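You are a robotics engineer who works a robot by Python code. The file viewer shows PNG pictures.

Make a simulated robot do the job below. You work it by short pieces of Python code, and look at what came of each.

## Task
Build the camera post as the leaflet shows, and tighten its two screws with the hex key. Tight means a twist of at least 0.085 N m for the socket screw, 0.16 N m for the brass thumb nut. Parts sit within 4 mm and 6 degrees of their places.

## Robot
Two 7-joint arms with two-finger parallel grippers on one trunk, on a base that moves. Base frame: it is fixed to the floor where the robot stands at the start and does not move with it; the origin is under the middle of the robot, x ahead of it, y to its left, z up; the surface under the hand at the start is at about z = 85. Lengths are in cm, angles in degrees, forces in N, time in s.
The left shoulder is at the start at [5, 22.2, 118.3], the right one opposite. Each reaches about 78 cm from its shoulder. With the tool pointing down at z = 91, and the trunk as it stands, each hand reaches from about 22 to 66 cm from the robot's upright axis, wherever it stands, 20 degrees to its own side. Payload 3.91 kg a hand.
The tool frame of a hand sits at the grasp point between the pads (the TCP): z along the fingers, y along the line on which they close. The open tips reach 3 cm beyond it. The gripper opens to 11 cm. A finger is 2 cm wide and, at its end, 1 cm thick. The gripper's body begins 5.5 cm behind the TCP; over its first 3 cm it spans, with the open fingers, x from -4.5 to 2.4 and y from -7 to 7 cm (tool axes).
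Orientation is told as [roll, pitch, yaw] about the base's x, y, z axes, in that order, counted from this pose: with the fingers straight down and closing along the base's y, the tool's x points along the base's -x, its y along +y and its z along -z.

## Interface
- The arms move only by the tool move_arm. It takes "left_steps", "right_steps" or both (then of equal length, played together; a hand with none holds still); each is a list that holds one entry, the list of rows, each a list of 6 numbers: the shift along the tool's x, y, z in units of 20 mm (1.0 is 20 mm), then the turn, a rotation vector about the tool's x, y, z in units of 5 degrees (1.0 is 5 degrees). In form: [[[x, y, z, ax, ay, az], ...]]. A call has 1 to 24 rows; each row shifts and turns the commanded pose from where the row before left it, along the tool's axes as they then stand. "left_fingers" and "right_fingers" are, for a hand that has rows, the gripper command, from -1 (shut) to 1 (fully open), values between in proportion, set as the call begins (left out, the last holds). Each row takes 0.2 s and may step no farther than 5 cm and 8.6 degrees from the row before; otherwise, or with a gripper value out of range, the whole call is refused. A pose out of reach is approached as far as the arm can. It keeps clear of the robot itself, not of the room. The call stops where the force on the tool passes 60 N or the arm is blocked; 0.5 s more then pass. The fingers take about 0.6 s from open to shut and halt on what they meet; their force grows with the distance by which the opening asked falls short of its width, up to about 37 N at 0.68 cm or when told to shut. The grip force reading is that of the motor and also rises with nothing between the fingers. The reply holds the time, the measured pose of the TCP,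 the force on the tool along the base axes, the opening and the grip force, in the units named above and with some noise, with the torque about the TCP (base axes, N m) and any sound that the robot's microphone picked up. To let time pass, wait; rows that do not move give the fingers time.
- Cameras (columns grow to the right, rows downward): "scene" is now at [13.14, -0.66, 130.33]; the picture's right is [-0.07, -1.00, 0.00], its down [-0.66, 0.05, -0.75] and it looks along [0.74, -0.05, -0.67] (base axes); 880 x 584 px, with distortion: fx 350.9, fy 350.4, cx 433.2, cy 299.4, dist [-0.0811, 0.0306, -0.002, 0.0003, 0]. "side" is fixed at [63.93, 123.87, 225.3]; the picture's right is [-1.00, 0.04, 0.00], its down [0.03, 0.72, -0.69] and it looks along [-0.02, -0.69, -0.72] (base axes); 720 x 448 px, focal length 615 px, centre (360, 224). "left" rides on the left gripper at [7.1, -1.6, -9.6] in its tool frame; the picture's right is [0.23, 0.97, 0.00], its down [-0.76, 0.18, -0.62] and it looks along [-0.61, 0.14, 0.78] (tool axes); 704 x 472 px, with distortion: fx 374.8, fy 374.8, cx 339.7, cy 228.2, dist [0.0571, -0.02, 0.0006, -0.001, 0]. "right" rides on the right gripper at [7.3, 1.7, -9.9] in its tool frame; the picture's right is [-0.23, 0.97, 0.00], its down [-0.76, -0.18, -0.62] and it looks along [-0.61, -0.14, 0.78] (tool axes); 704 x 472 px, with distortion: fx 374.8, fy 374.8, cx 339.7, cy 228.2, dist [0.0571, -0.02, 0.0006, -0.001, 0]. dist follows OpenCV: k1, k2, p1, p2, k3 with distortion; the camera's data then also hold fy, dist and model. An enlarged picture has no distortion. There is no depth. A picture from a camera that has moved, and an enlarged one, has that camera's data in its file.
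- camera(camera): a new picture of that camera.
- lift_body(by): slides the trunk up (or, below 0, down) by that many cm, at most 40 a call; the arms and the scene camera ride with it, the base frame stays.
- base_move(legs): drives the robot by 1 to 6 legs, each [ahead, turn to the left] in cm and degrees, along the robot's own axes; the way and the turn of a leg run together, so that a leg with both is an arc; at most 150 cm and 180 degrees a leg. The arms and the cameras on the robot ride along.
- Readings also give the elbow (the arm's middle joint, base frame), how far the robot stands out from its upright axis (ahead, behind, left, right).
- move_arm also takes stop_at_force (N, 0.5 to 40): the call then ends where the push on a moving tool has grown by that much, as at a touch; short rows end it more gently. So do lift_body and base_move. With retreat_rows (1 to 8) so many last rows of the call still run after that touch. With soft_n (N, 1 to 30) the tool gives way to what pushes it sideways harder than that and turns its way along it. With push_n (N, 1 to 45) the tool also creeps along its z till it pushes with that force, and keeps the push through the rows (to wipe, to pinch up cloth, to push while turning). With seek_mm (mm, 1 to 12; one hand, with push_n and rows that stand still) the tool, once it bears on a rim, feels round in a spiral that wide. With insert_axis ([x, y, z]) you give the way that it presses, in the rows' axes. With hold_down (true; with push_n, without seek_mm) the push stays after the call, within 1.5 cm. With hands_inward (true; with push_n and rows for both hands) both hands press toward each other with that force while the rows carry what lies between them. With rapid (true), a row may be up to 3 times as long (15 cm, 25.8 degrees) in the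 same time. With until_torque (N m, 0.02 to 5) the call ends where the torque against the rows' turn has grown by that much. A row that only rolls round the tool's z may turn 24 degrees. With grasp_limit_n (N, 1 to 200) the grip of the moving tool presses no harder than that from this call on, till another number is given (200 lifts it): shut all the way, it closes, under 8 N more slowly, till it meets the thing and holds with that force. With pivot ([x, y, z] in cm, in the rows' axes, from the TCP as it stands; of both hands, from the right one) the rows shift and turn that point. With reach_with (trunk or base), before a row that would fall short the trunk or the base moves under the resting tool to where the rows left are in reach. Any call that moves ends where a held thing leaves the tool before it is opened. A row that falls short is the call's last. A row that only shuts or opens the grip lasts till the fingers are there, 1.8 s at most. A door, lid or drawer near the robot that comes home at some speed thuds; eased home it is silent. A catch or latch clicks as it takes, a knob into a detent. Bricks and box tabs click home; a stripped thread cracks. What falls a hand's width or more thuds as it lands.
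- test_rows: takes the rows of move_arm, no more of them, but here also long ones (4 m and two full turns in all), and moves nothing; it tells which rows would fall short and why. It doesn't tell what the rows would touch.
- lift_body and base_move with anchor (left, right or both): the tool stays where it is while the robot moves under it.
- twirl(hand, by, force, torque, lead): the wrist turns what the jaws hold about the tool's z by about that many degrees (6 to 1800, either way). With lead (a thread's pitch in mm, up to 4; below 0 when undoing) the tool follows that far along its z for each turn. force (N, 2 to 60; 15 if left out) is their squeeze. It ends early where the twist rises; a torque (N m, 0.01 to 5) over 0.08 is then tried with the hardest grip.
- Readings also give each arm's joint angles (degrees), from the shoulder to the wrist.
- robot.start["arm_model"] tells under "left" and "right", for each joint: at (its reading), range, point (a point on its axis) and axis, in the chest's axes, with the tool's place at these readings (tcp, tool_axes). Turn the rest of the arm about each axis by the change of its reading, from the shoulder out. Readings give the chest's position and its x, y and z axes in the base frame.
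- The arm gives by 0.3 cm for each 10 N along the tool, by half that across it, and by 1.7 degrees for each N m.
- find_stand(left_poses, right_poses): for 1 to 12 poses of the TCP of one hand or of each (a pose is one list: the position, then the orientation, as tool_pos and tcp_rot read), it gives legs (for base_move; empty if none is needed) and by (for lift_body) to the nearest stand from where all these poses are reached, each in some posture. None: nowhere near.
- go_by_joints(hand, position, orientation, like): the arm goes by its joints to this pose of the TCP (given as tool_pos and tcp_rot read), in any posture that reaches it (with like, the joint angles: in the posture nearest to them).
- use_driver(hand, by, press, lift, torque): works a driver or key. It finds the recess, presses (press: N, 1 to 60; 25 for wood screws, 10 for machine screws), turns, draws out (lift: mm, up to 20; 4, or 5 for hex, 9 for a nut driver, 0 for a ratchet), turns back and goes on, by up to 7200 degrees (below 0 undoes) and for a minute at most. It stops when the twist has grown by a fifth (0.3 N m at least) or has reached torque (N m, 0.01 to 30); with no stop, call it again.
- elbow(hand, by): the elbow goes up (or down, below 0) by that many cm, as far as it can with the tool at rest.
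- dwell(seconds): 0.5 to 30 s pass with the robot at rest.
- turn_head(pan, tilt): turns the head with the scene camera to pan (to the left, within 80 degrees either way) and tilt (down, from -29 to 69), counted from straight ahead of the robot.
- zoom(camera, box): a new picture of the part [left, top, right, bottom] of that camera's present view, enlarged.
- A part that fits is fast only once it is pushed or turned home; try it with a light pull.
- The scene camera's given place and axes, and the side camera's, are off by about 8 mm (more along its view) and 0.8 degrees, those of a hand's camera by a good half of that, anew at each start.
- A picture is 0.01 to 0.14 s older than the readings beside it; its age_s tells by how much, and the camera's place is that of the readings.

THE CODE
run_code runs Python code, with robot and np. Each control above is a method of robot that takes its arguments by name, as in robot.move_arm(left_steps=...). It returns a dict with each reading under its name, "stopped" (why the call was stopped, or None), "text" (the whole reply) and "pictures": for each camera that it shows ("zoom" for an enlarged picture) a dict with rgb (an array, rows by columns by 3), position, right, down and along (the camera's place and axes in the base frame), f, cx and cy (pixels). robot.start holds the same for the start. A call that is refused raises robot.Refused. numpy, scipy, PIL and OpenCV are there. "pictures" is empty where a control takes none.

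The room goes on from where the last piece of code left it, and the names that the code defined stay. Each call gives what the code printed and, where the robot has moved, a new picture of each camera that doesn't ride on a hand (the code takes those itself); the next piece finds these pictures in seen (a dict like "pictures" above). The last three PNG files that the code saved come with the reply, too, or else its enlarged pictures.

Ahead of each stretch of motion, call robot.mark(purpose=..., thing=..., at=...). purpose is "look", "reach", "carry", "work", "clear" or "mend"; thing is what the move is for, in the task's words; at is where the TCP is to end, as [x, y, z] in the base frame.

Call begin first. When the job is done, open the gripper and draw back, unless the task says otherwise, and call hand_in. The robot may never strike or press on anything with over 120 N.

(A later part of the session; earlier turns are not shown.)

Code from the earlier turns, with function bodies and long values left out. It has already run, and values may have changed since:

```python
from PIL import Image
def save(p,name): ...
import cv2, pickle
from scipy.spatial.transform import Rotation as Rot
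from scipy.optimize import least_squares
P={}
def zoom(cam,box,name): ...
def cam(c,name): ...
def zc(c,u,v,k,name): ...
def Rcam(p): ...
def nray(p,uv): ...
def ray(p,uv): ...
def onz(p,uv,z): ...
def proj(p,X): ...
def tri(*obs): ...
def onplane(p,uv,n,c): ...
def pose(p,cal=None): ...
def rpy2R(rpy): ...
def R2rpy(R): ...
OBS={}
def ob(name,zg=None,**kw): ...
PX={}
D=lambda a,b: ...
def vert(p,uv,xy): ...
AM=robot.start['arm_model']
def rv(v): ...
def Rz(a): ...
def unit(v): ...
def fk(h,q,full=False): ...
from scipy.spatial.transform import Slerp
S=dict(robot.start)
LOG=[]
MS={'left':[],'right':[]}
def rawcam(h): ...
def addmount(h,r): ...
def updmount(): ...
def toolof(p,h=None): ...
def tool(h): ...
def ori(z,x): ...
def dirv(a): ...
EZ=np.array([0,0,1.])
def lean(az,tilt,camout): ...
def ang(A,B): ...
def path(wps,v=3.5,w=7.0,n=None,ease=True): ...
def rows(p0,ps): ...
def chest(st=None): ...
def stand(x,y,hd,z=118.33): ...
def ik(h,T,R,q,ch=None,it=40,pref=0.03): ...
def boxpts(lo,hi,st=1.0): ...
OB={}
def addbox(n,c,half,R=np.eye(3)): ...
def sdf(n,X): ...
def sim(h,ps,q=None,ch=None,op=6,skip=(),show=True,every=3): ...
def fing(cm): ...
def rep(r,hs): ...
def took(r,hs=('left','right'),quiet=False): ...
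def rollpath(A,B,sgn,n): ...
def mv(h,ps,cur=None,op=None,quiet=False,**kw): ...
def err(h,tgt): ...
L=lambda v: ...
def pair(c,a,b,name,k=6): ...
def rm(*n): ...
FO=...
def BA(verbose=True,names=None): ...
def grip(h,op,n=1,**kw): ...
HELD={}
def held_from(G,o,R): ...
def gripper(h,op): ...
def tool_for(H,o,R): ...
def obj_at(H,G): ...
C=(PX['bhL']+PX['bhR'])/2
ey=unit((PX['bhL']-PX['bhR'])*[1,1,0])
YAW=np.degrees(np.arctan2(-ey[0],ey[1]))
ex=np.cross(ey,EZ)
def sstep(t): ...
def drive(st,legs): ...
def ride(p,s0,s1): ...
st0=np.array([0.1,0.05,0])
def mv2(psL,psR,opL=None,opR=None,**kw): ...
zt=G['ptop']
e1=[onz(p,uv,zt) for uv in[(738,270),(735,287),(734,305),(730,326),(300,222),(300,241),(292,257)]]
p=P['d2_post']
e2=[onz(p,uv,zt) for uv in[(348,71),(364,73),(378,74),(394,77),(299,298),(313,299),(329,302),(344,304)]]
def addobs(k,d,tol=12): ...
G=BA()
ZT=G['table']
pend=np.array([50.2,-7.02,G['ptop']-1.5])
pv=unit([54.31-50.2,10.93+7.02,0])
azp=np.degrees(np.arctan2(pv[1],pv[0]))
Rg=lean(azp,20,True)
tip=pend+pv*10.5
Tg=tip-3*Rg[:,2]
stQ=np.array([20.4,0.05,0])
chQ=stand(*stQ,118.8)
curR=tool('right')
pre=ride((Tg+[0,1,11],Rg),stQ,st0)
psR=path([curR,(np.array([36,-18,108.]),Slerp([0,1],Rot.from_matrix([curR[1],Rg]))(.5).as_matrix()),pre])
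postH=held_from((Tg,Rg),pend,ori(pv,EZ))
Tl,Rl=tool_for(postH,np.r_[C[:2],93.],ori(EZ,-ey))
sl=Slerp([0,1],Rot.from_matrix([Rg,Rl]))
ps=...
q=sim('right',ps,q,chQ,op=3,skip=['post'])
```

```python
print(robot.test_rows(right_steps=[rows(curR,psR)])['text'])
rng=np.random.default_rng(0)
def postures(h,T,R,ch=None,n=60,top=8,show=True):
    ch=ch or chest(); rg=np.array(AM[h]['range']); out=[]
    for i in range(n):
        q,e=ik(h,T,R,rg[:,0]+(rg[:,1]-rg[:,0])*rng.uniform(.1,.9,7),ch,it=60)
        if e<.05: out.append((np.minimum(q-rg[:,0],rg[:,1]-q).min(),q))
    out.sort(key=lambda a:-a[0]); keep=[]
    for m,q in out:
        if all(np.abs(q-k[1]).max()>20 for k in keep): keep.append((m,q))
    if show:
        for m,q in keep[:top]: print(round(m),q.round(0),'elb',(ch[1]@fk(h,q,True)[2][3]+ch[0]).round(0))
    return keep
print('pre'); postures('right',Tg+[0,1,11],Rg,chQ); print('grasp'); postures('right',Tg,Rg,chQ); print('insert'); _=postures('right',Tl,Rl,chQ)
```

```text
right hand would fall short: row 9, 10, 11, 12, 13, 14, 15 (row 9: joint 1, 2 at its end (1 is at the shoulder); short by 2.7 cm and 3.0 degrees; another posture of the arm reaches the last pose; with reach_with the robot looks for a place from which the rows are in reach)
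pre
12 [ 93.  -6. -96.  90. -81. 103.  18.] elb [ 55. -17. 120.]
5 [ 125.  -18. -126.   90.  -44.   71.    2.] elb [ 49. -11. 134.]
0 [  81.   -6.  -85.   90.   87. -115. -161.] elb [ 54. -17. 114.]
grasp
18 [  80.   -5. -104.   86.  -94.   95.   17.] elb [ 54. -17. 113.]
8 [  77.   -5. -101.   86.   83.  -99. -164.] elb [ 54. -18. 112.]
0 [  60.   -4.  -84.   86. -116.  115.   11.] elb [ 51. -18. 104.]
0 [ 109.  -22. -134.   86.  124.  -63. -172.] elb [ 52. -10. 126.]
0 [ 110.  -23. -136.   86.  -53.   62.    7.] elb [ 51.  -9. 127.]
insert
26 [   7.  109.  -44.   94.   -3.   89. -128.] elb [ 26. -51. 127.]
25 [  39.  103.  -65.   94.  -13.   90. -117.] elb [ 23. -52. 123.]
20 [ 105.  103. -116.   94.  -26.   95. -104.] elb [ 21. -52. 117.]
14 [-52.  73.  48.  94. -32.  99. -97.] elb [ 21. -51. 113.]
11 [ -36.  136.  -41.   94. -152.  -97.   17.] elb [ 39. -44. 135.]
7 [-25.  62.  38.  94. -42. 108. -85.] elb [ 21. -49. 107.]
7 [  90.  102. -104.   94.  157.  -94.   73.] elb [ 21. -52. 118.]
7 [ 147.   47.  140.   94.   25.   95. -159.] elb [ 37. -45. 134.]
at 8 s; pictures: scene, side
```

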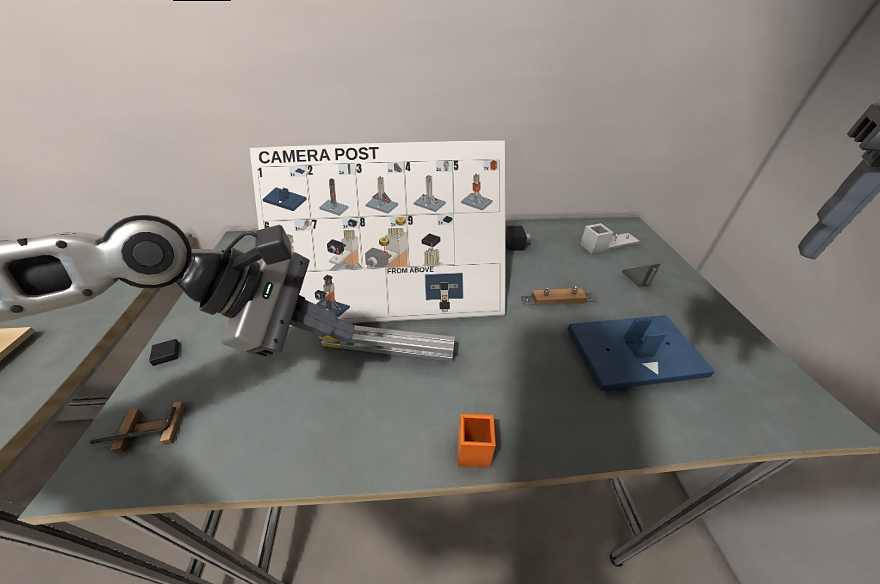

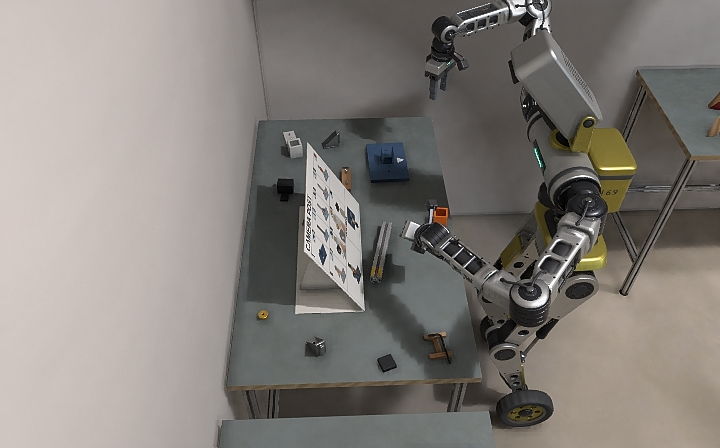

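```python
qa=np.array(S['right_joint angles']); ch0=chest()
qb,e=ik('right',pre[0],pre[1],[97,-6,-100,90,-75,98,16],ch0); print(qb,e)
ps=[]
for t in np.linspace(0,1,11):
    T,R,pts,_=fk('right',qa+(qb-qa)*t,True); print((T+ch0[0]).round(1),R[:,2].round(2),'elb',(pts[3]+ch0[0]).round(0),'wr',(pts[5]+ch0[0]).round(0))
gLb=(PX['gL_u1']+PX['gL_u2'])/2; gLd=unit((PX['gL_t1']-PX['gL_b1'])*[1,1,0]); azL=np.degrees(np.arctan2(gLd[1],gLd[0])); print(gLb,azL,np.degrees(np.arctan2(*(PX['gL_u2']-PX['gL_u1'])[1::-1]))-90)
RgL=lean(azL,15,True); TgL=np.r_[(gLb+gLd*2.9)[:2],ZT+.9]-3*RgL[:,2]
preLw=(TgL+[-6,8,9],RgL); preL=ride(preLw,stQ,st0); curL=tool('left')
psL=path([curL,preL]); q=sim('left',psL,op=5,every=4)
for x in(5,10,15,20.4):
    s=np.array([x,0.05,0]); sim('left',[ride(preL,st0,s)],q,stand(*s,118.8),op=5,show=False)
ps=path([preLw,(TgL+[-.5,2.5,5.5],RgL),(TgL,RgL)],v=1.5); q=sim('left',ps,q,chQ,op=5)
```

```text
[  98.042   -6.463 -100.956   89.59   -75.849   97.373   17.112] 0.00021226885641218327
[ 33.1 -36.9 116.8] [-0.01 -0.   -1.  ] elb [  6. -46. 137.] wr [ 33. -37. 136.]
[ 32.7 -39.3 113.5] [ 0.02  0.2  -0.98] elb [  4. -49. 131.] wr [ 32. -43. 132.]
[ 33.3 -38.8 109.1] [ 0.01  0.39 -0.92] elb [  5. -51. 124.] wr [ 33. -46. 127.]
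[ 35.  -35.3 105. ] [-0.04  0.54 -0.84] elb [  8. -52. 118.] wr [ 36. -46. 121.]
[ 36.9 -29.3 102. ] [-0.14  0.63 -0.77] elb [ 12. -50. 113.] wr [ 40. -41. 117.]
[ 38.3 -21.8 100.6] [-0.27  0.63 -0.72] elb [ 18. -47. 110.] wr [ 43. -34. 114.]
[ 38.5 -13.8 100.3] [-0.39  0.55 -0.73] elb [ 24. -43. 109.] wr [ 46. -24. 114.]
[ 37.3  -6.5 100.4] [-0.47  0.39 -0.79] elb [ 29. -37. 111.] wr [ 46. -14. 115.]
[ 35.3  -0.7 100.4] [-0.45  0.17 -0.88] elb [ 33. -31. 114.] wr [ 44.  -4. 117.]
[33.4  3.2 99.9] [-0.32 -0.09 -0.95] elb [ 35. -24. 118.] wr [ 39.   5. 118.]
[32.5  5.2 99.1] [-0.08 -0.33 -0.94] elb [ 34. -17. 123.] wr [ 34.  12. 117.]
[70.47  37.384 90.256] -57.31203565370069 -55.72105462603698
0 [44.  11.  99.3] [ 83.  56. -93. 111. 103. -45. 120.] elb [ 23.  46. 117.] err 0.00
4 [44.8 22.2 98.7] [ 92.  63. -97. 109.  97. -64. 135.] elb [ 20.  48. 119.] err 0.00
8 [45.6 33.5 98. ] [  97.   63. -102.   98.   92.  -82.  143.] elb [ 20.  48. 120.] err 0.00
12 [46.2 42.3 97.5] [  98.   59. -107.   83.   87.  -93.  145.] elb [ 22.  47. 121.] err 0.00
close: {}
close: {}
close: {}
close: {}
close: {}
0 [67.1 41.8 97.4] [  98.   58. -107.   81.   87.  -92.  145.] elb [ 43.  46. 121.] err 0.00
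3 [70.5 38.9 96. ] [  95.   49. -107.   73.   89.  -91.  146.] elb [ 46.  44. 120.] err 0.00
6 [72.  36.6 93.8] [  92.   44. -107.   68.   89.  -88.  147.] elb [ 48.  42. 119.] err 0.00
9 [72.4 34.8 90.2] [  88.   40. -107.   66.   88.  -85.  149.] elb [ 49.  40. 117.] err 0.00
11 [72.5 34.3 88.5] [  86.   39. -108.   64.   88.  -83.  149.] elb [ 50.  40. 116.] err 0.00
close: {('drum', 'leaf'): (1.2, 11), ('fing', 'table'): (0.63, 11), ('fore', 'leaf'): (2.5, 11)}
at 8 s; pictures: none, as the robot has not moved
```

```python
robot.mark(purpose='reach',thing='left gusset',at=L(preL[0]))
r=mv('left',psL,curL,op=5)
if not r['stopped']:
    robot.mark(purpose='mend',thing='post',at=L(pre[0]))
    r=took(robot.go_by_joints(hand='right',position=[float(a) for a in pre[0]],orientation=[float(a) for a in R2rpy(pre[1])],like=[float(a) for a in qb]),['right']); addmount('right',r)
    print(err('right',pre)); cam('right','r3'); cam('left','l4')
```

```text
left pos [46.09, 42.3, 97.52] F [-0.3, -0.2, 0.0] M [0.04, 0.01, 0.0] open 5.02 grip 0.0 q [96.5, 59.7, -105.4, 82.4, 86.3, -93.3, 145.1] elb [21.59, 47.0, 120.23]
t 11.1 stopped None chest [0.09, -0.08, 118.87] {"left joints allow a turn about the tool's z of": [310.0, -20.0]}
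right pos [32.49, 5.38, 99.19] F [0.3, 0.3, -0.2] M [0.01, -0.02, -0.01] open 5.21 grip 0.1 q [97.7, -6.7, -100.6, 89.4, -76.4, 97.9, 17.3] elb [33.91, -16.99, 122.05]
t 17.4 stopped None chest [0.07, -0.03, 118.75] {}
(array([-0.09, -0.21,  0.06]), array([-0.07,  0.05,  0.17]))
at 17 s; pictures: scene, side, r3.png, l4.png
```

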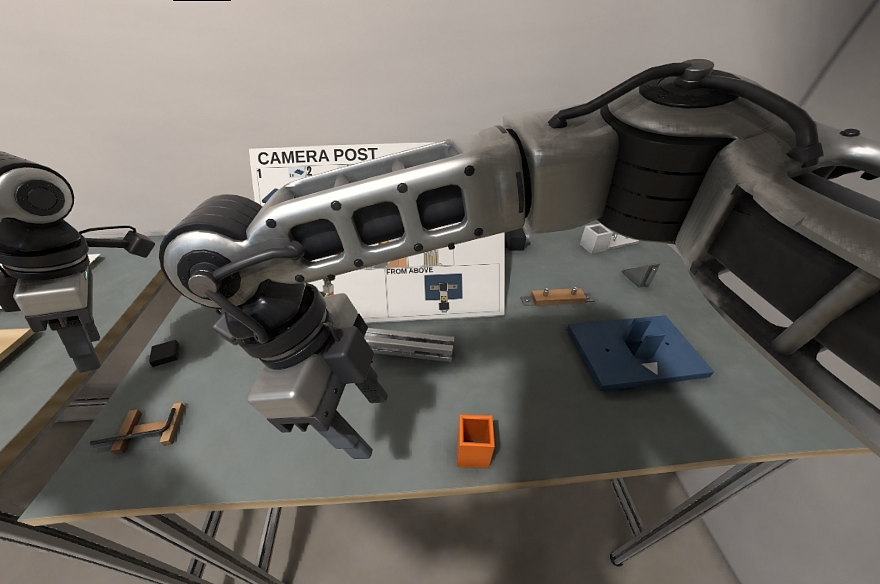

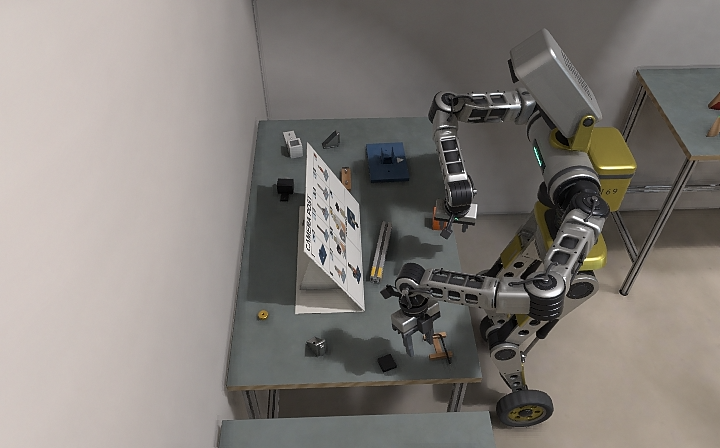

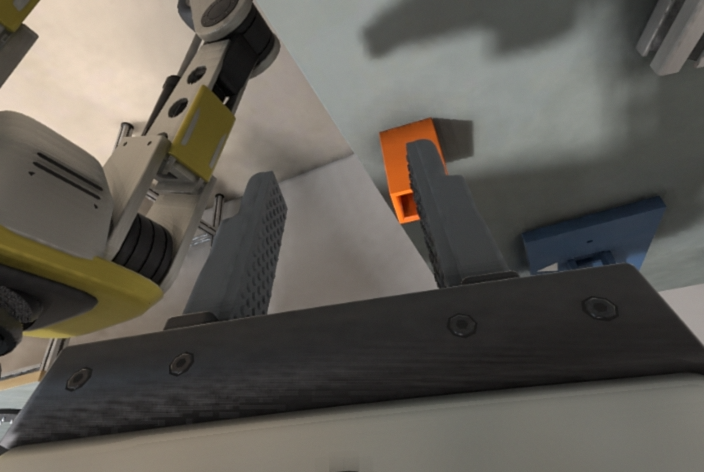

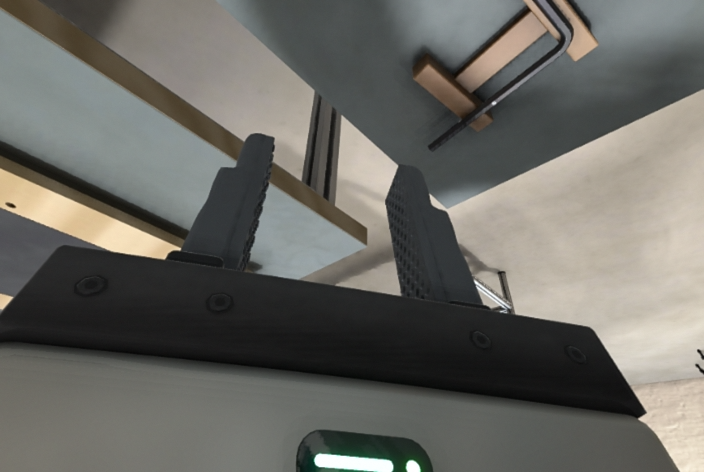

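```python
zc('left',505,85,3,'l4_key'); zc('right',595,232,4.5,'r3_base'); zc('right',415,165,4,'r3_slv')
```

```text
at 17 s; pictures: l4_key.png, r3_base.png, r3_slv.png
```

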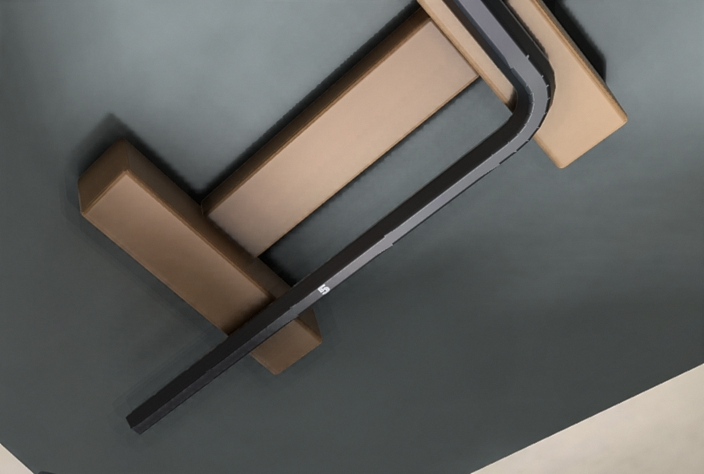

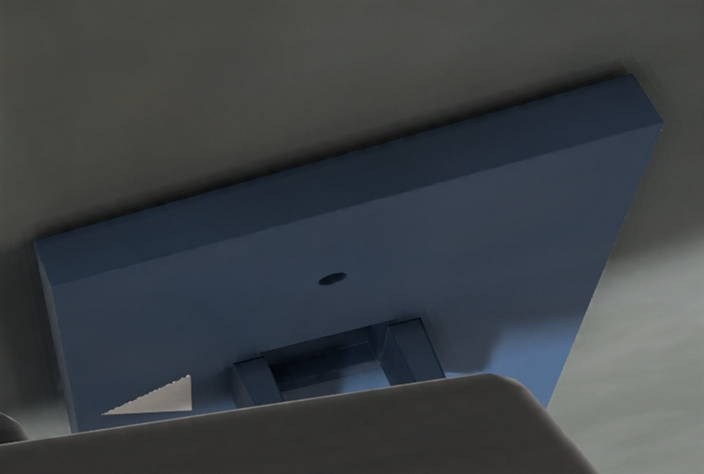

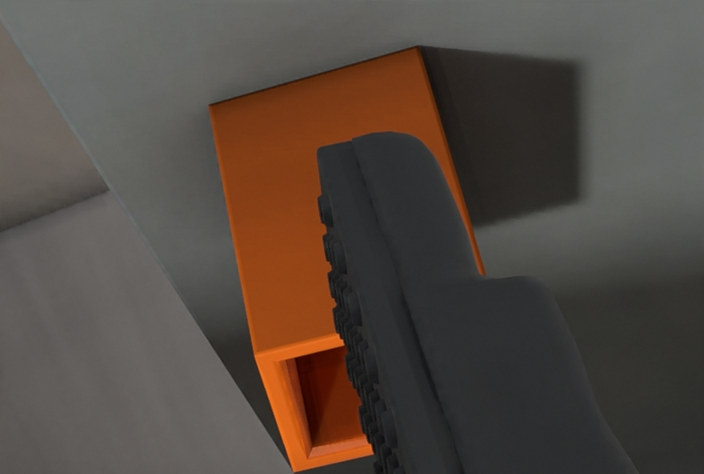

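```python
addobs('r3_base',dict(bFL=(52,288),bFLb=(35,241),bBL=(663,124),bBLb=(633,74),bhL=(332,279),btip=(101,414),btL=(191,374),btR=(192,410)),tol=40)
addobs('r3_slv',dict(vFLb=(209,104),vFL=(255,355),vFR=(294,471)),tol=40)
addobs('l4_key',dict(k3=(628,120),k4=(560,168)),tol=40)
FO.append(('r3_slv',(316,148),1,1,5.21))
G=BA(); ZT=G['table']
for h in MS: print(h,np.array([m[0] for m in MS[h]]))
print(tri((P['r3'],(163,292)),(P['d_hip'],(345,150))))
for uv in[(163,292),(100,262),(0,222),(110,215),(235,115)]: print(uv,[onplane(P['r3'],uv,[1,0,0],x).round(1) for x in(4,5,6,8)])
```

```text
r3_base bFL [ 6.9 -8.5]; r3_base bFLb [  8.4 -10.9]; r3_base bBL [ 9.9 -9.2]; r3_base bBLb [  8.6 -11.5]; r3_base bhL [ 8.7 -6.8]; r3_base btip [ 7.7 -5.5]; r3_base btL [ 7.3 -5.7]; r3_base btR [ 7.2 -5.6]; 
r3_slv vFLb [  8.1 -12.2]; r3_slv vFL [  7. -14.]; r3_slv vFR [  6.7 -11.6]; 
l4_key k3 [ 13.  -21.4]; l4_key k4 [ 16.  -21.2]; 
scene [ 0.408  0.508  0.275 -0.01   0.707  1.129] +- [0.051 0.051 0.041 0.05  0.052 0.039]
side [-0.253  0.186  0.142  0.148 -0.02  -0.091] +- [0.069 0.072 0.063 0.237 0.228 0.232]
left [-0.464  0.409  0.107  0.143  0.137 -1.502] +- [0.066 0.048 0.046 0.031 0.032 0.037]
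right [ 0.013 -0.17  -0.317 -0.097 -0.103 -0.63 ] +- [0.052 0.058 0.042 0.03  0.034 0.048]
{'ctop': 89.865, 'gtop': 90.474, 'mtop': 88.434, 'plate': 86.446, 'ptop': 87.877, 'rest': 86.04, 'scr': 87.546, 'shelf': 85.649, 'slv': 90.919, 'table': 84.981, 'wood': 86.27}
rms 0.8976750550835159 [(2.7, 'bFLb', 'r_base'), (2.3, 'scrL', 's_scr'), (2.2, 'vBL', 'd_post'), (2.1, 't4', 'l_post'), (2.1, 'bBL', 'r2_scr'), (2.1, 'gL_u1', 'd_gusL'), (2.0, 'wFR', 'r_scr'), (1.8, 'bFLb', 'd_base')] view err 0.035
left [[ 7.086 -1.69  -9.388]
 [ 7.084 -1.615 -9.411]
 [ 7.062 -1.705 -9.52 ]
 [ 6.999 -1.634 -9.556]
 [ 7.064 -1.567 -9.658]]
right [[ 7.41   1.746 -9.806]
 [ 7.288  1.5   -9.943]
 [ 6.953  1.683 -9.74 ]]
(array([ 3.869, -7.09 , 87.244]), [4.676, 4.676])
(163, 292) [array([  4. , -11.9,  89. ]), array([  5. , -11.1,  89.5]), array([  6. , -10.3,  90. ]), array([ 8. , -8.6, 91.1])]
(100, 262) [array([ 4. , -4.6, 88.5]), array([ 5., -4., 89.]), array([ 6. , -3.4, 89.5]), array([ 8. , -2.1, 90.6])]
(0, 222) [array([ 4. ,  3.4, 88.5]), array([ 5. ,  3.8, 89. ]), array([ 6. ,  4.1, 89.6]), array([ 8. ,  4.8, 90.7])]
(110, 215) [array([ 4. , -4.2, 83.4]), array([ 5. , -3.6, 84.1]), array([ 6. , -3. , 84.8]), array([ 8. , -1.8, 86.2])]
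(235, 115) [array([  4. , -19.9,  53.1]), array([  5. , -18.9,  54.7]), array([  6. , -17.8,  56.4]), array([  8. , -15.6,  59.7])]
at 17 s; pictures: none, as the robot has not moved
```

```python
def fres():
    for k,uv,sx,sy,op in FO:
        T,R=toolof(P[k]); o,d=ray(P[k],uv); o=R.T@(o-T); d=R.T@d
        print(k,(o+d*(3-o[2])/d[2]-[sx*.97,sy*op/2,3])[:2].round(2),end='; ')
    print()
fres(); print([onz(P['s0'],uv,85) for uv in [(18,520),(440,490),(870,447)]])
robot.mark(purpose='mend',thing='post',at=L(Tg+[0,1,11]))
r=took(robot.base_move(legs=[[20.3,0]])); print(r['robot x, y, heading'],r['chest axes'])
cam('right','r4'); cam('left','l5')
```

```text
l1_fa [ 0.01 -0.03]; l1_fb [-0.01  0.16]; l1_fb [-0.02  0.15]; r1_fa [ 0.05 -0.1 ]; r1_fa [ 0.07 -0.09]; r1_fb [0.02 0.09]; r1_fb [0.02 0.08]; l0 [ 0.01 -0.06]; l0 [-0.06 -0.07]; l0 [-0.01  0.19]; l0 [0.   0.15]; r3_slv [0.02 0.06]; 
[array([29.201, 45.103, 85.   ]), array([29.008, -2.853, 85.   ]), array([ 29.053, -60.123,  85.   ])]
left pos [65.07, 42.16, 97.67] F [-0.8, 1.2, 1.1] M [-0.03, 0.0, -0.01] open 5.02 grip 0.0 q [97.1, 59.6, -105.9, 82.6, 86.5, -93.1, 145.2] elb [40.51, 46.77, 120.52]
right pos [51.36, 5.24, 99.15] F [-0.3, 0.7, 0.0] M [0.01, 0.02, 0.01] open 5.21 grip 0.0 q [97.6, -6.6, -100.6, 89.4, -76.4, 97.8, 17.3] elb [53.04, -16.75, 122.11]
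t 23.5 stopped stopped in leg 1: the robot was blocked (the scanner: something stands in the base's way); the commanded pose is now the measured one chest [19.09, -0.06, 118.85] {'stops so far': 1, 'stopped in leg 1': "the robot was blocked (the scanner: something stands in the base's way); the commanded pose is now the measured one"}
[18.8, 0.28, -0.1] [[1.0, 0.0, 0.0], [0.0, 1.0, 0.0], [0.0, 0.0, 1.0]]
at 23 s; pictures: scene, side, r4.png, l5.png
```

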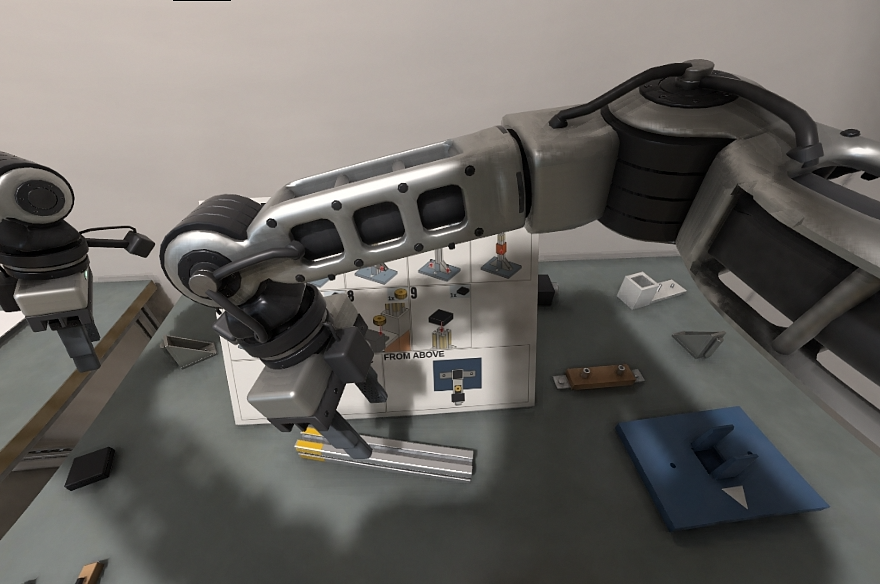

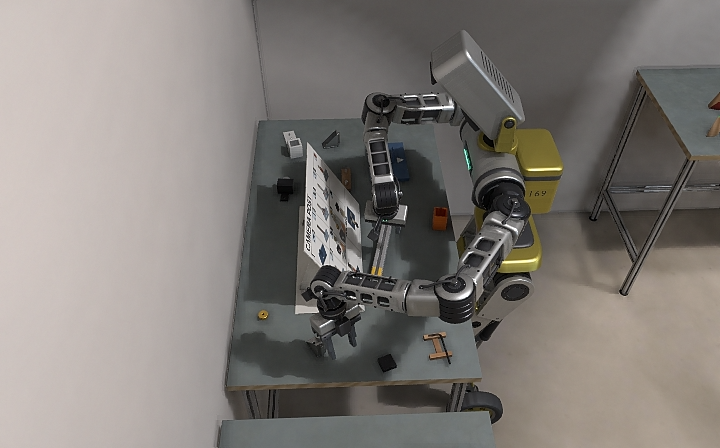

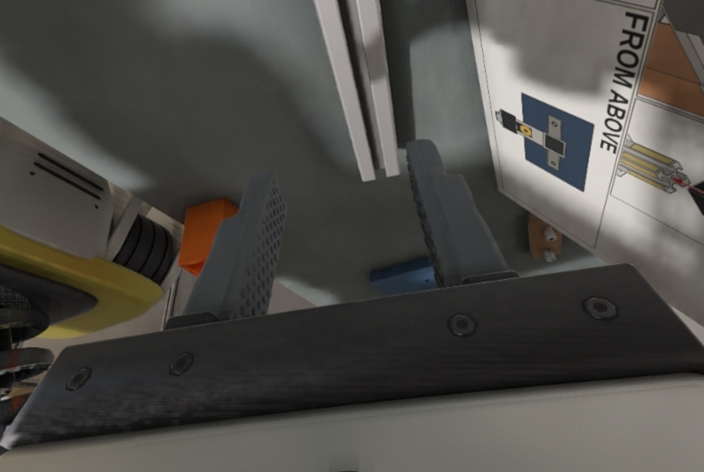

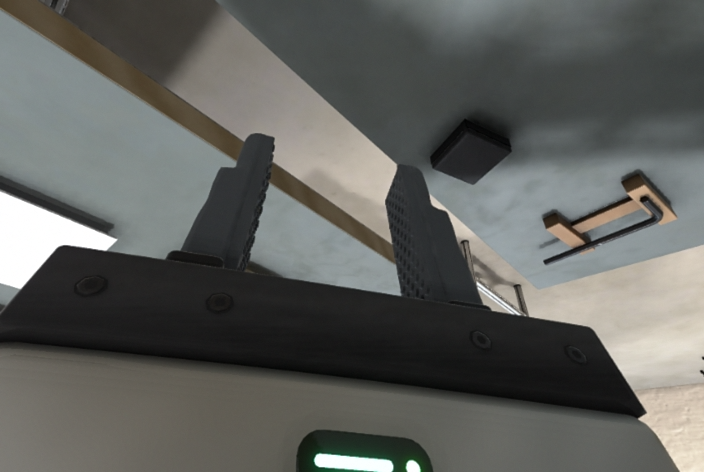

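```python
zc('scene',720,468,3.8,'s4_base'); zc('scene',385,452,4.3,'s4_post'); zc('right',470,110,2.1,'r4_post')
```

```text
at 23 s; pictures: s4_base.png, s4_post.png, r4_post.png
```

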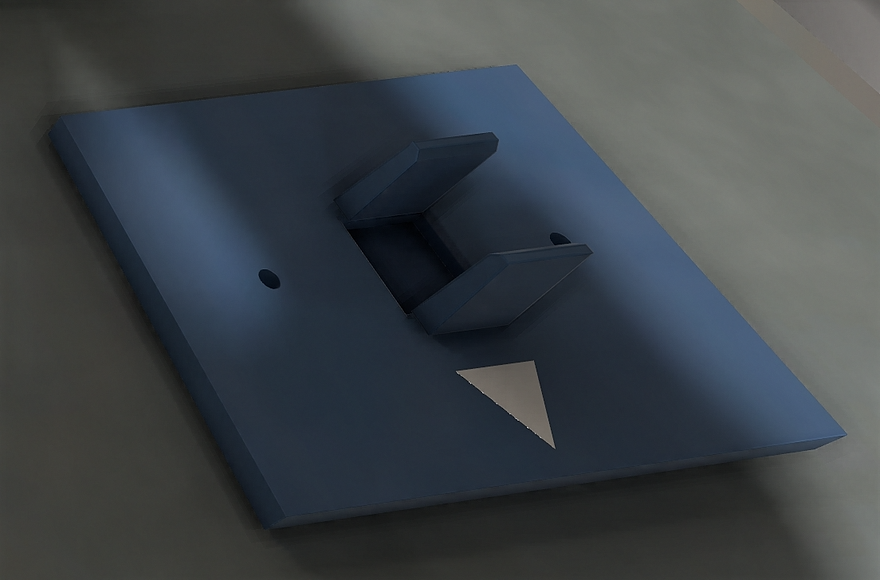

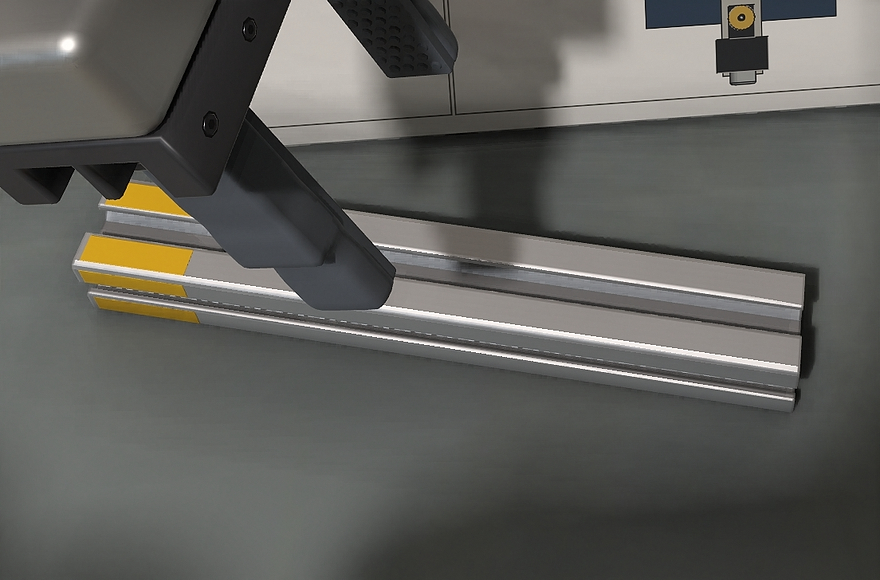

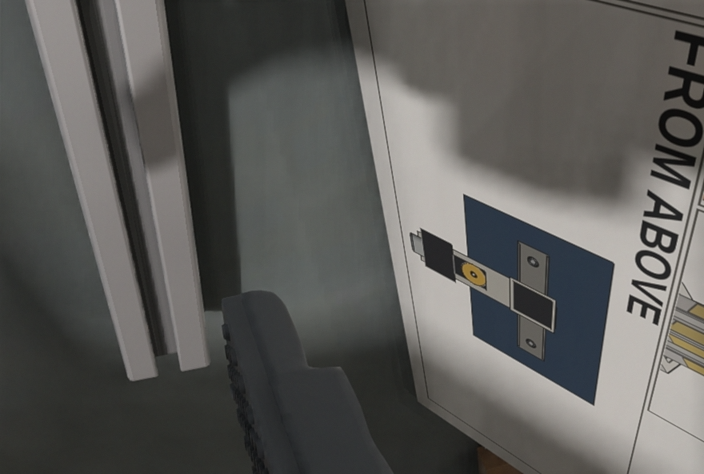

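```python
addobs('s4_base',dict(bFL=(285,517),bFR=(847,434),bBR=(516,65),bBL=(62,115),bhL=(269,279),btip=(555,449),btL=(457,371),btR=(534,361)),tol=40)
addobs('s4_post',dict(lf5=(455,114),lf6=(742,17),lf4=(647,29),lf3=(836,16)),tol=40)
addobs('r4_post',dict(lf4=(464,194),lf1=(614,263),lf2=(594,405),lf3=(474,334),lf6=(473.5,274)),tol=40)
FO[:]=[(k,uv,sx,sy,op+.13) for k,uv,sx,sy,op in FO]
G=BA(); ZT=G['table']; fres()
zt=ZT+2.98
p=P['s4_post']; print(np.array([onz(p,uv,zt) for uv in[(805,274),(802,311),(801,337),(799,371),(87,234),(101,205)]]))
p=P['r4_post']; print(np.array([onz(p,uv,zt) for uv in[(208,366),(182,371),(157,376),(129,380),(115,0),(74,0)]]))
```

```text
s4_base bFL [ 0.9 -0. ]; s4_base bFR [-0.2  0.4]; s4_base bBR [1.2 0.2]; s4_base bBL [-0.3  1.4]; s4_base bhL [0.7 0. ]; s4_base btip [0.4 0.2]; s4_base btL [-2.  -0.5]; s4_base btR [-0.3 -1. ]; 
s4_post lf5 [1.7 0.2]; s4_post lf6 [0.1 0.1]; s4_post lf4 [ 0.1 -1.1]; s4_post lf3 [ 0.9 -0.2]; 
r4_post lf4 [ 2.2 -1.9]; r4_post lf1 [  7.1 -10.6]; r4_post lf2 [ 0.4 -2.6]; r4_post lf3 [-0.1  0. ]; r4_post lf6 [ 1.7 -1.7]; 
scene [ 0.432  0.532  0.289 -0.023  0.701  1.107] +- [0.047 0.046 0.036 0.043 0.047 0.035]
side [-0.258  0.185  0.173  0.15  -0.071 -0.137] +- [0.068 0.071 0.059 0.233 0.226 0.223]
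left [-0.49   0.383  0.127  0.149  0.133 -1.544] +- [0.062 0.045 0.042 0.028 0.031 0.033]
right [-0.007 -0.209 -0.301 -0.075 -0.103 -0.681] +- [0.049 0.054 0.04  0.028 0.032 0.043]
{'ctop': 89.912, 'gtop': 90.514, 'mtop': 88.481, 'plate': 86.484, 'ptop': 87.912, 'rest': 86.078, 'scr': 87.587, 'shelf': 85.696, 'slv': 90.95, 'table': 85.016, 'wood': 86.31}
rms 0.9103161184098603 [(3.5, 'lf1', 'l3_post'), (2.7, 'bFLb', 'r_base'), (2.4, 'scrL', 's_scr'), (2.3, 'bBL', 'r2_scr'), (2.2, 'vBL', 'd_post'), (2.1, 't4', 'l_post'), (2.1, 'gL_u1', 'd_gusL'), (1.9, 'wFR', 'r_scr')] view err 0.027
l1_fa [0.02 0.03]; l1_fb [-0.01  0.1 ]; l1_fb [-0.03  0.09]; r1_fa [ 0.05 -0.04]; r1_fa [ 0.07 -0.03]; r1_fb [0.02 0.05]; r1_fb [0.02 0.04]; l0 [ 0.02 -0.01]; l0 [-0.06 -0.02]; l0 [-0.    0.13]; l0 [-0.    0.09]; r3_slv [0.02 0.02]; 
[[51.443 -7.234 87.996]
 [50.361 -6.96  87.996]
 [49.622 -6.806 87.996]
 [48.689 -6.59  87.996]
 [54.452 14.521 87.996]
 [55.37  14.287 87.996]]
[[51.401 -7.174 87.996]
 [50.491 -6.958 87.996]
 [49.605 -6.76  87.996]
 [48.637 -6.451 87.996]
 [53.402  5.974 87.996]
 [52.597  6.393 87.996]]
at 23 s; pictures: none, as the robot has not moved
```

```python
OBS['lf1'].pop('l3_post'); ZT=85.0; addbox('table',[62,-10,ZT-2],[33,55,2])
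pend=np.array([50.0,-6.95,ZT+1.5]); pv=dirv(77.05); azp=77.05
Rg=lean(azp,20,True); tip=pend+pv*10.55; tip[2]=ZT+.58; Tg=tip-3*Rg[:,2]; print(Tg)
addbox('post',pend+pv*11,[11,1.5,1.5],Rz(azp))
cur=tool('right'); ps=path([cur,(Tg+[0,.3,5],Rg),(Tg,Rg)],v=2.2); q=sim('right',ps,op=5.2,show=False)
robot.mark(purpose='mend',thing='post',at=L(Tg))
r=mv('right',ps,cur); print(err('right',(Tg,Rg)))
if not r['stopped'] and np.linalg.norm(r['right_wrist_force'])<3:
    r=grip('right',0,2); Gp=tool('right'); cam('right','r5')
    r=mv('right',[(Gp[0]+EZ*z,Gp[1]) for z in(.3,.8,1.5,2.2,2.5,2.5,2.5)],Gp)
    cam('right','r6'); zc('scene',385,452,4.3,'s6_post')
```

```text
[52.594  4.332 88.399]
close: {('fing', 'post'): (1.07, 4), ('fing', 'table'): (0.24, 6)}
right pos [52.65, 4.38, 88.3] F [-0.6, 0.6, -0.7] M [0.01, 0.02, -0.02] open 5.21 grip 0.0 q [86.6, -8.1, -111.0, 83.3, -86.1, 88.6, 14.1] elb [53.12, -15.94, 116.2]
t 25.3 stopped None chest [19.09, -0.06, 118.86] {"right joints allow a turn about the tool's z of": [160.0, -180.0], 'stops so far': 1}
(array([-0.09,  0.07, -0.09]), array([-0.14,  0.12,  0.14]))
right pos [52.64, 4.36, 88.31] F [0.0, 0.1, 0.0] M [-0.02, 0.03, 0.04] open 2.99 grip 37.6 q [86.6, -8.0, -111.0, 83.4, -86.1, 88.6, 14.1] elb [53.12, -15.94, 116.2]
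t 26.0 stopped None chest [19.09, -0.05, 118.85] {'left_mean force': [-0.03, -0.09, 0.24], 'right_mean force': [0.27, 0.34, 0.19], "right joints allow a turn about the tool's z of": [160.0, -180.0], 'stops so far': 1}
right pos [52.65, 4.33, 90.91] F [0.0, 0.6, -2.7] M [0.01, 0.0, 0.02] open 2.99 grip 37.1 q [89.3, -7.0, -108.7, 85.6, -84.2, 90.7, 14.7] elb [53.35, -16.65, 118.09]
t 27.5 stopped None chest [19.1, -0.06, 118.85] {'left_mean force': [0.08, 0.13, -0.19], 'right_mean force': [-0.45, -0.09, -2.52], "right joints allow a turn about the tool's z of": [160.0, -180.0], 'stops so far': 1}
at 28 s; pictures: scene, side, r5.png, r6.png, s6_post.png
```

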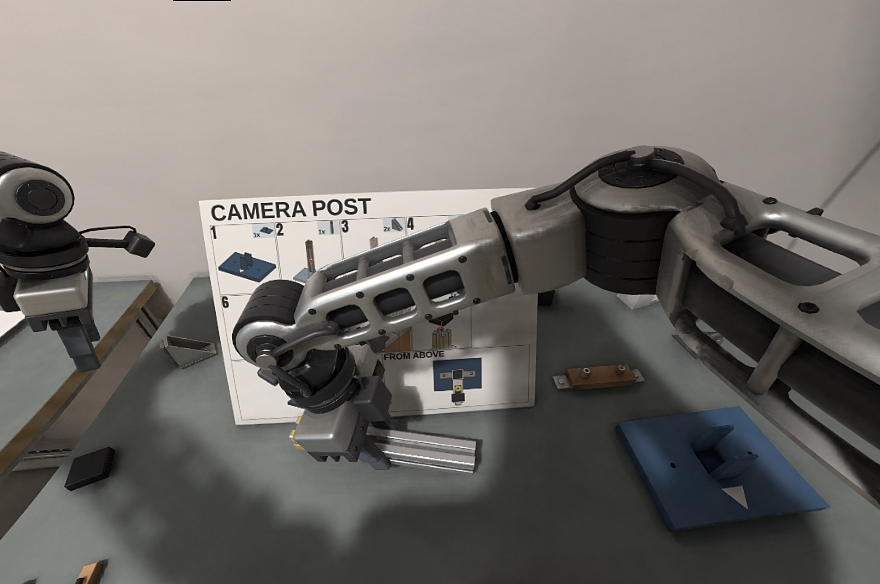

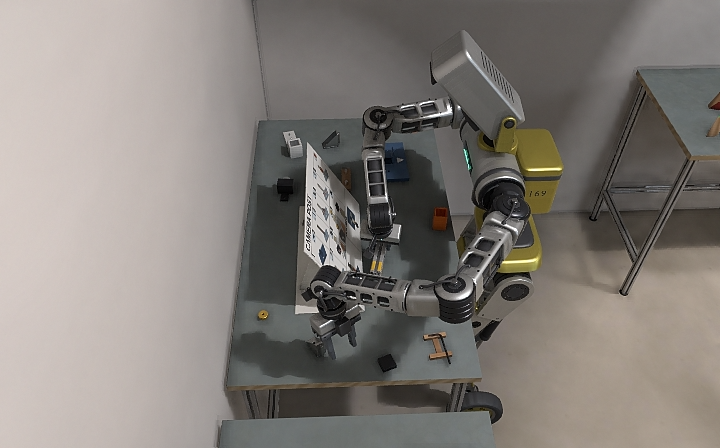

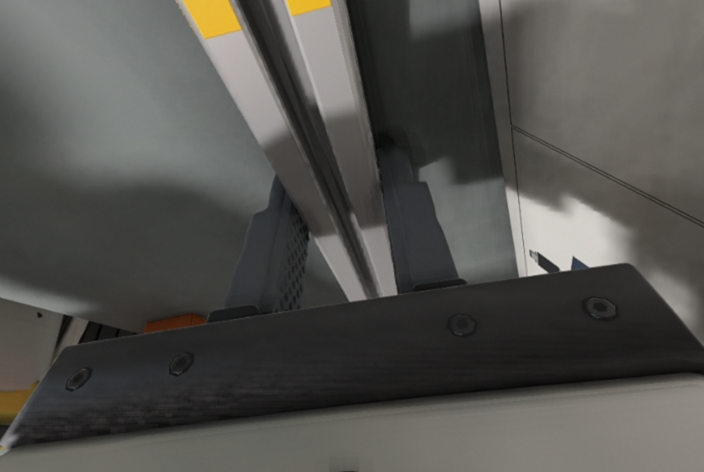

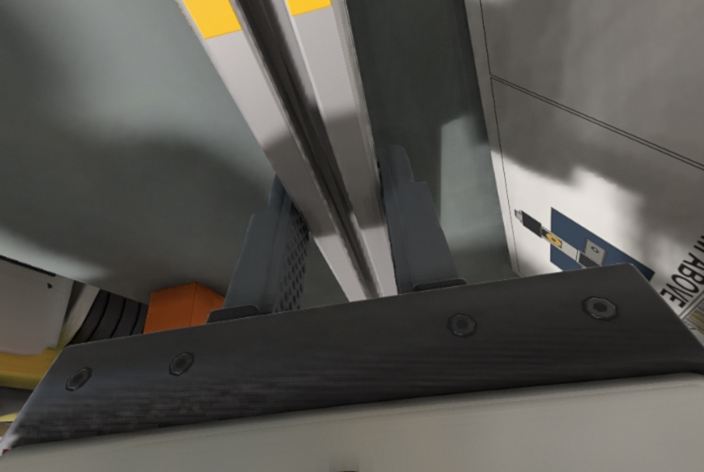

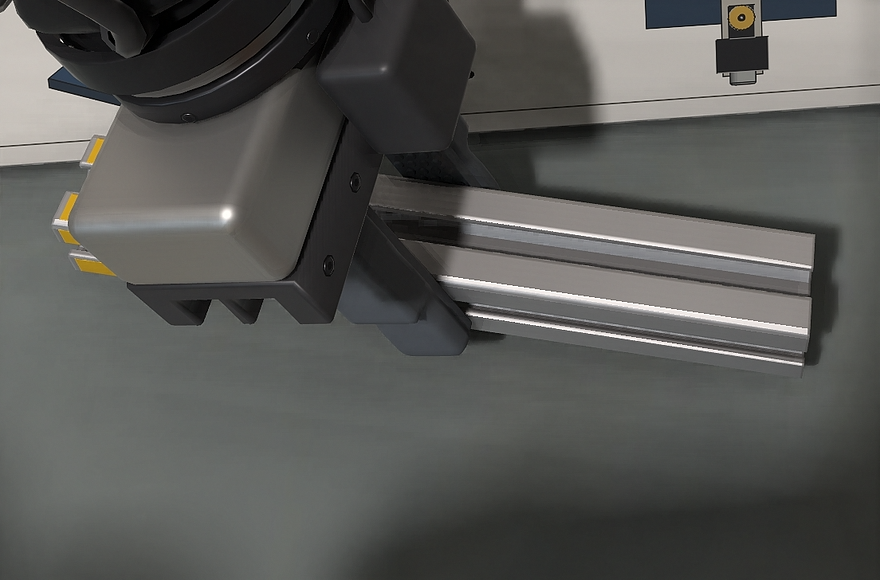

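```python
C=(PX['bhL']+PX['bhR'])/2; C[2]=G['plate']; 
def platefit():
    global C,ex,ey,YAW
    loc={'bFL':(-6.5,9.5),'bFR':(-6.5,-9.5),'bBR':(6.5,-9.5),'bBL':(6.5,9.5),'bhL':(0,5.5),'bhR':(0,-5.5)}
    s=least_squares(lambda x:np.concatenate([(Rz(x[2])[:2,:2]@np.array(v)+x[:2]-PX[n][:2]) for n,v in loc.items()]),[48,-37,2]); C=np.r_[s.x[:2],86.5]; YAW=s.x[2]; ex,ey=dirv(YAW),dirv(YAW+90); print(C,YAW,s.fun.round(2))
    addbox('plate',[C[0],C[1],85.75],[6.5,9.5,.75],Rz(YAW)); addbox('upr',[C[0],C[1],89],[2.2,1.5,2.5],Rz(YAW))
platefit(); OB.pop('post')
o,Rh=held_from(Gp,pend,ori(pv,EZ)); print(o,Rh); o[1]=0; Rh=ori(Rh[:,2]*[1,0,1],Rh[:,0]*[1,0,1]); postH=(o,Rh)
HELD['right']=boxpts([-1.5,-1.5,0],[1.5,1.5,22])@Rh.T+o
Tl,Rl=tool_for(postH,np.r_[C[:2],92.8],ori(EZ,-ey)); cur=tool('right')
sl=Slerp([0,1],Rot.from_matrix([cur[1],Rl]))
ps=path([cur,(cur[0]+[-.5,-3,6],sl(.1).as_matrix()),(cur[0]+[-2,-18,13.5],sl(.45).as_matrix()),(Tl+[0,5,1.3],sl(.9).as_matrix()),(Tl,Rl)],v=3,w=6); print(len(ps))
q=sim('right',ps+path([(Tl,Rl),(Tl-EZ*7,Rl)]),op=3)
print(robot.test_rows(right_steps=[rows(cur,ps+[(Tl-EZ*7,Rl)])])['text'])
```

```text
[ 47.851 -37.508  86.5  ] 1.9115657199292362 [-0.01 -0.01 -0.03 -0.03  0.03 -0.03  0.03  0.04 -0.01  0.01 -0.01  0.01]
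[-10.261   0.065   5.701] [[-0.344 -0.004  0.939]
 [-0.002  1.     0.003]
 [-0.939 -0.001 -0.344]]
19
0 [52.6  3.8 92.2] [  91.   -5. -107.   89.  -84.   90.   15.] elb [ 54. -18. 119.] err 0.00
3 [51.9 -0.8 98.7] [ 97.  14. -99. 110. -83.  85.  15.] elb [ 53. -28. 122.] err 0.00
6 [ 51.2  -8.6 103. ] [ 98.  42. -93. 128. -81.  78.   4.] elb [ 47. -41. 122.] err 0.00
9 [ 50.3 -16.8 104.7] [ 94.  72. -87. 134. -72.  70. -23.] elb [ 35. -50. 120.] err 0.00
12 [ 48.8 -25.1 105.4] [ 88.  95. -87. 128. -51.  69. -61.] elb [ 24. -52. 119.] err 0.00
15 [ 47.9 -33.6 105.7] [ 87. 102. -94. 110. -32.  81. -91.] elb [ 20. -52. 119.] err 0.00
18 [ 47.9 -39.3 104.4] [  85.   99. -101.   93.  -22.   92. -108.] elb [ 21. -52. 119.] err 0.00
21 [ 47.9 -39.3  98.3] [  80.   95. -108.   88.  -20.   88. -119.] elb [ 23. -52. 118.] err 0.00
22 [ 47.9 -39.3  97.4] [  80.   94. -110.   87.  -20.   87. -121.] elb [ 24. -52. 118.] err 0.00
close: {('held', 'upr'): (-1.0, 20), ('held', 'plate'): (-0.7, 22), ('held', 'table'): (0.8, 22)}
every row is in reach
at 28 s; pictures: scene, side
```

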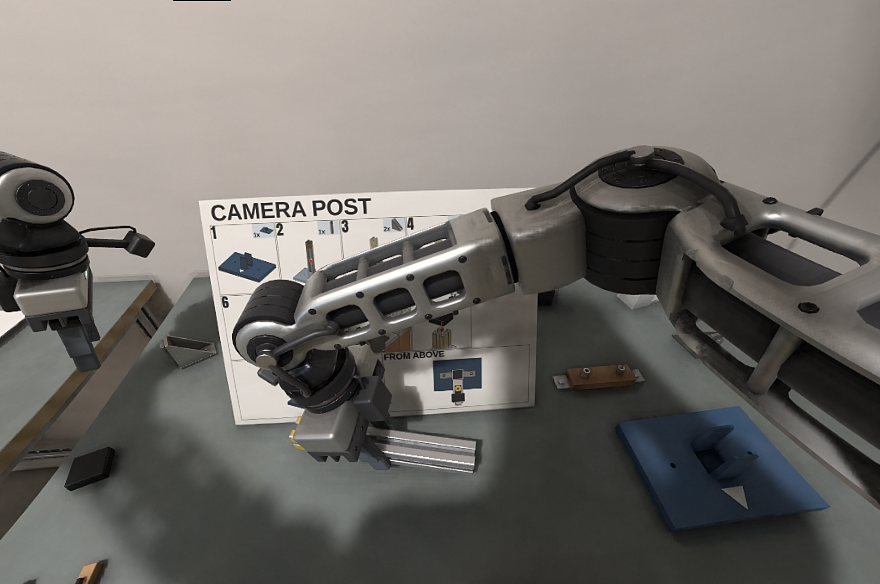

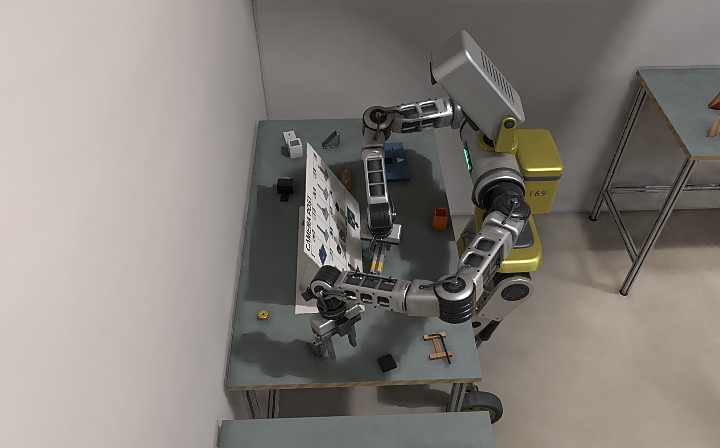

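```python
def boxedges(lo,hi):
    E=[]
    for a in range(3):
        for s in(0,1):
            for t in(0,1):
                p=np.zeros(3);b,c=(a+1)%3,(a+2)%3; p[b]=(lo,hi)[s][b]; p[c]=(lo,hi)[t][c]; q=p.copy(); p[a]=lo[a]; q[a]=hi[a]; E.append((p,q))
    return E
def overlay(k,items,name=None,gain=1.0,scale=1.5):
    p=P[k]; im=np.clip(255*(p['rgb']/255.)**(1/gain),0,255).astype(np.uint8); im=cv2.resize(im,None,fx=scale,fy=scale,interpolation=cv2.INTER_CUBIC)
    for (o,R),E,col in items:
        for a,b in E:
            uv=(proj(p,np.linspace(o+R@a,o+R@b,6))+.5)*scale-.5
            if np.abs(uv).max()<2e4: cv2.polylines(im,[(uv*16).astype(np.int32)],False,col,1,cv2.LINE_AA,4)
    import os
    if os.path.exists(k+'.png') and name is None: os.remove(k+'.png')
    Image.fromarray(im).save((name or k+'_o')+'.png')
def look(c,X,k,name):
    p=robot.camera(camera=c)['pictures'][c]; p['cam']=c; uv=proj(p,X)[0]; return zc(c,uv[0],uv[1],k,name)
Epost=boxedges([-1.5,-1.5,0],[1.5,1.5,22])
Eupr=boxedges([1.57,-1.45,0],[2.2,1.45,5])+boxedges([-2.2,-1.45,0],[-1.57,1.45,5])
robot.mark(purpose='carry',thing='post',at=L(Tl))
r=mv('right',ps,cur); print(err('right',(Tl,Rl)))
O=obj_at(postH,tool('right')); print(O)
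look('scene',np.r_[C[:2],92],5,'s7'); look('right',np.r_[C[:2],93],3,'r7')
for k in('s7','r7'): overlay(k,[(O,Epost,(0,255,0)),((C,Rz(YAW)),Eupr,(255,0,0))],gain=1.5)
```

```text
right pos [47.65, -39.26, 104.27] F [0.2, -0.6, -2.8] M [-0.01, -0.02, 0.02] open 2.99 grip 36.8 q [81.1, 99.8, -96.8, 93.3, -21.1, 92.3, -107.6] elb [20.97, -52.01, 118.85]
t 31.8 stopped None chest [19.01, -0.07, 118.43] {"right joints allow a turn about the tool's z of": [280.0, -70.0], 'stops so far': 1}
(array([-0.36, -0.1 ,  0.02]), array([-0.13, -0.25,  0.06]))
(array([ 47.54 , -37.638,  92.815]), array([[ 0.034,  0.999, -0.004],
       [-0.999,  0.034,  0.002],
       [ 0.002,  0.004,  1.   ]]))
at 32 s; pictures: scene, side, s7_o.png, r7_o.png
```

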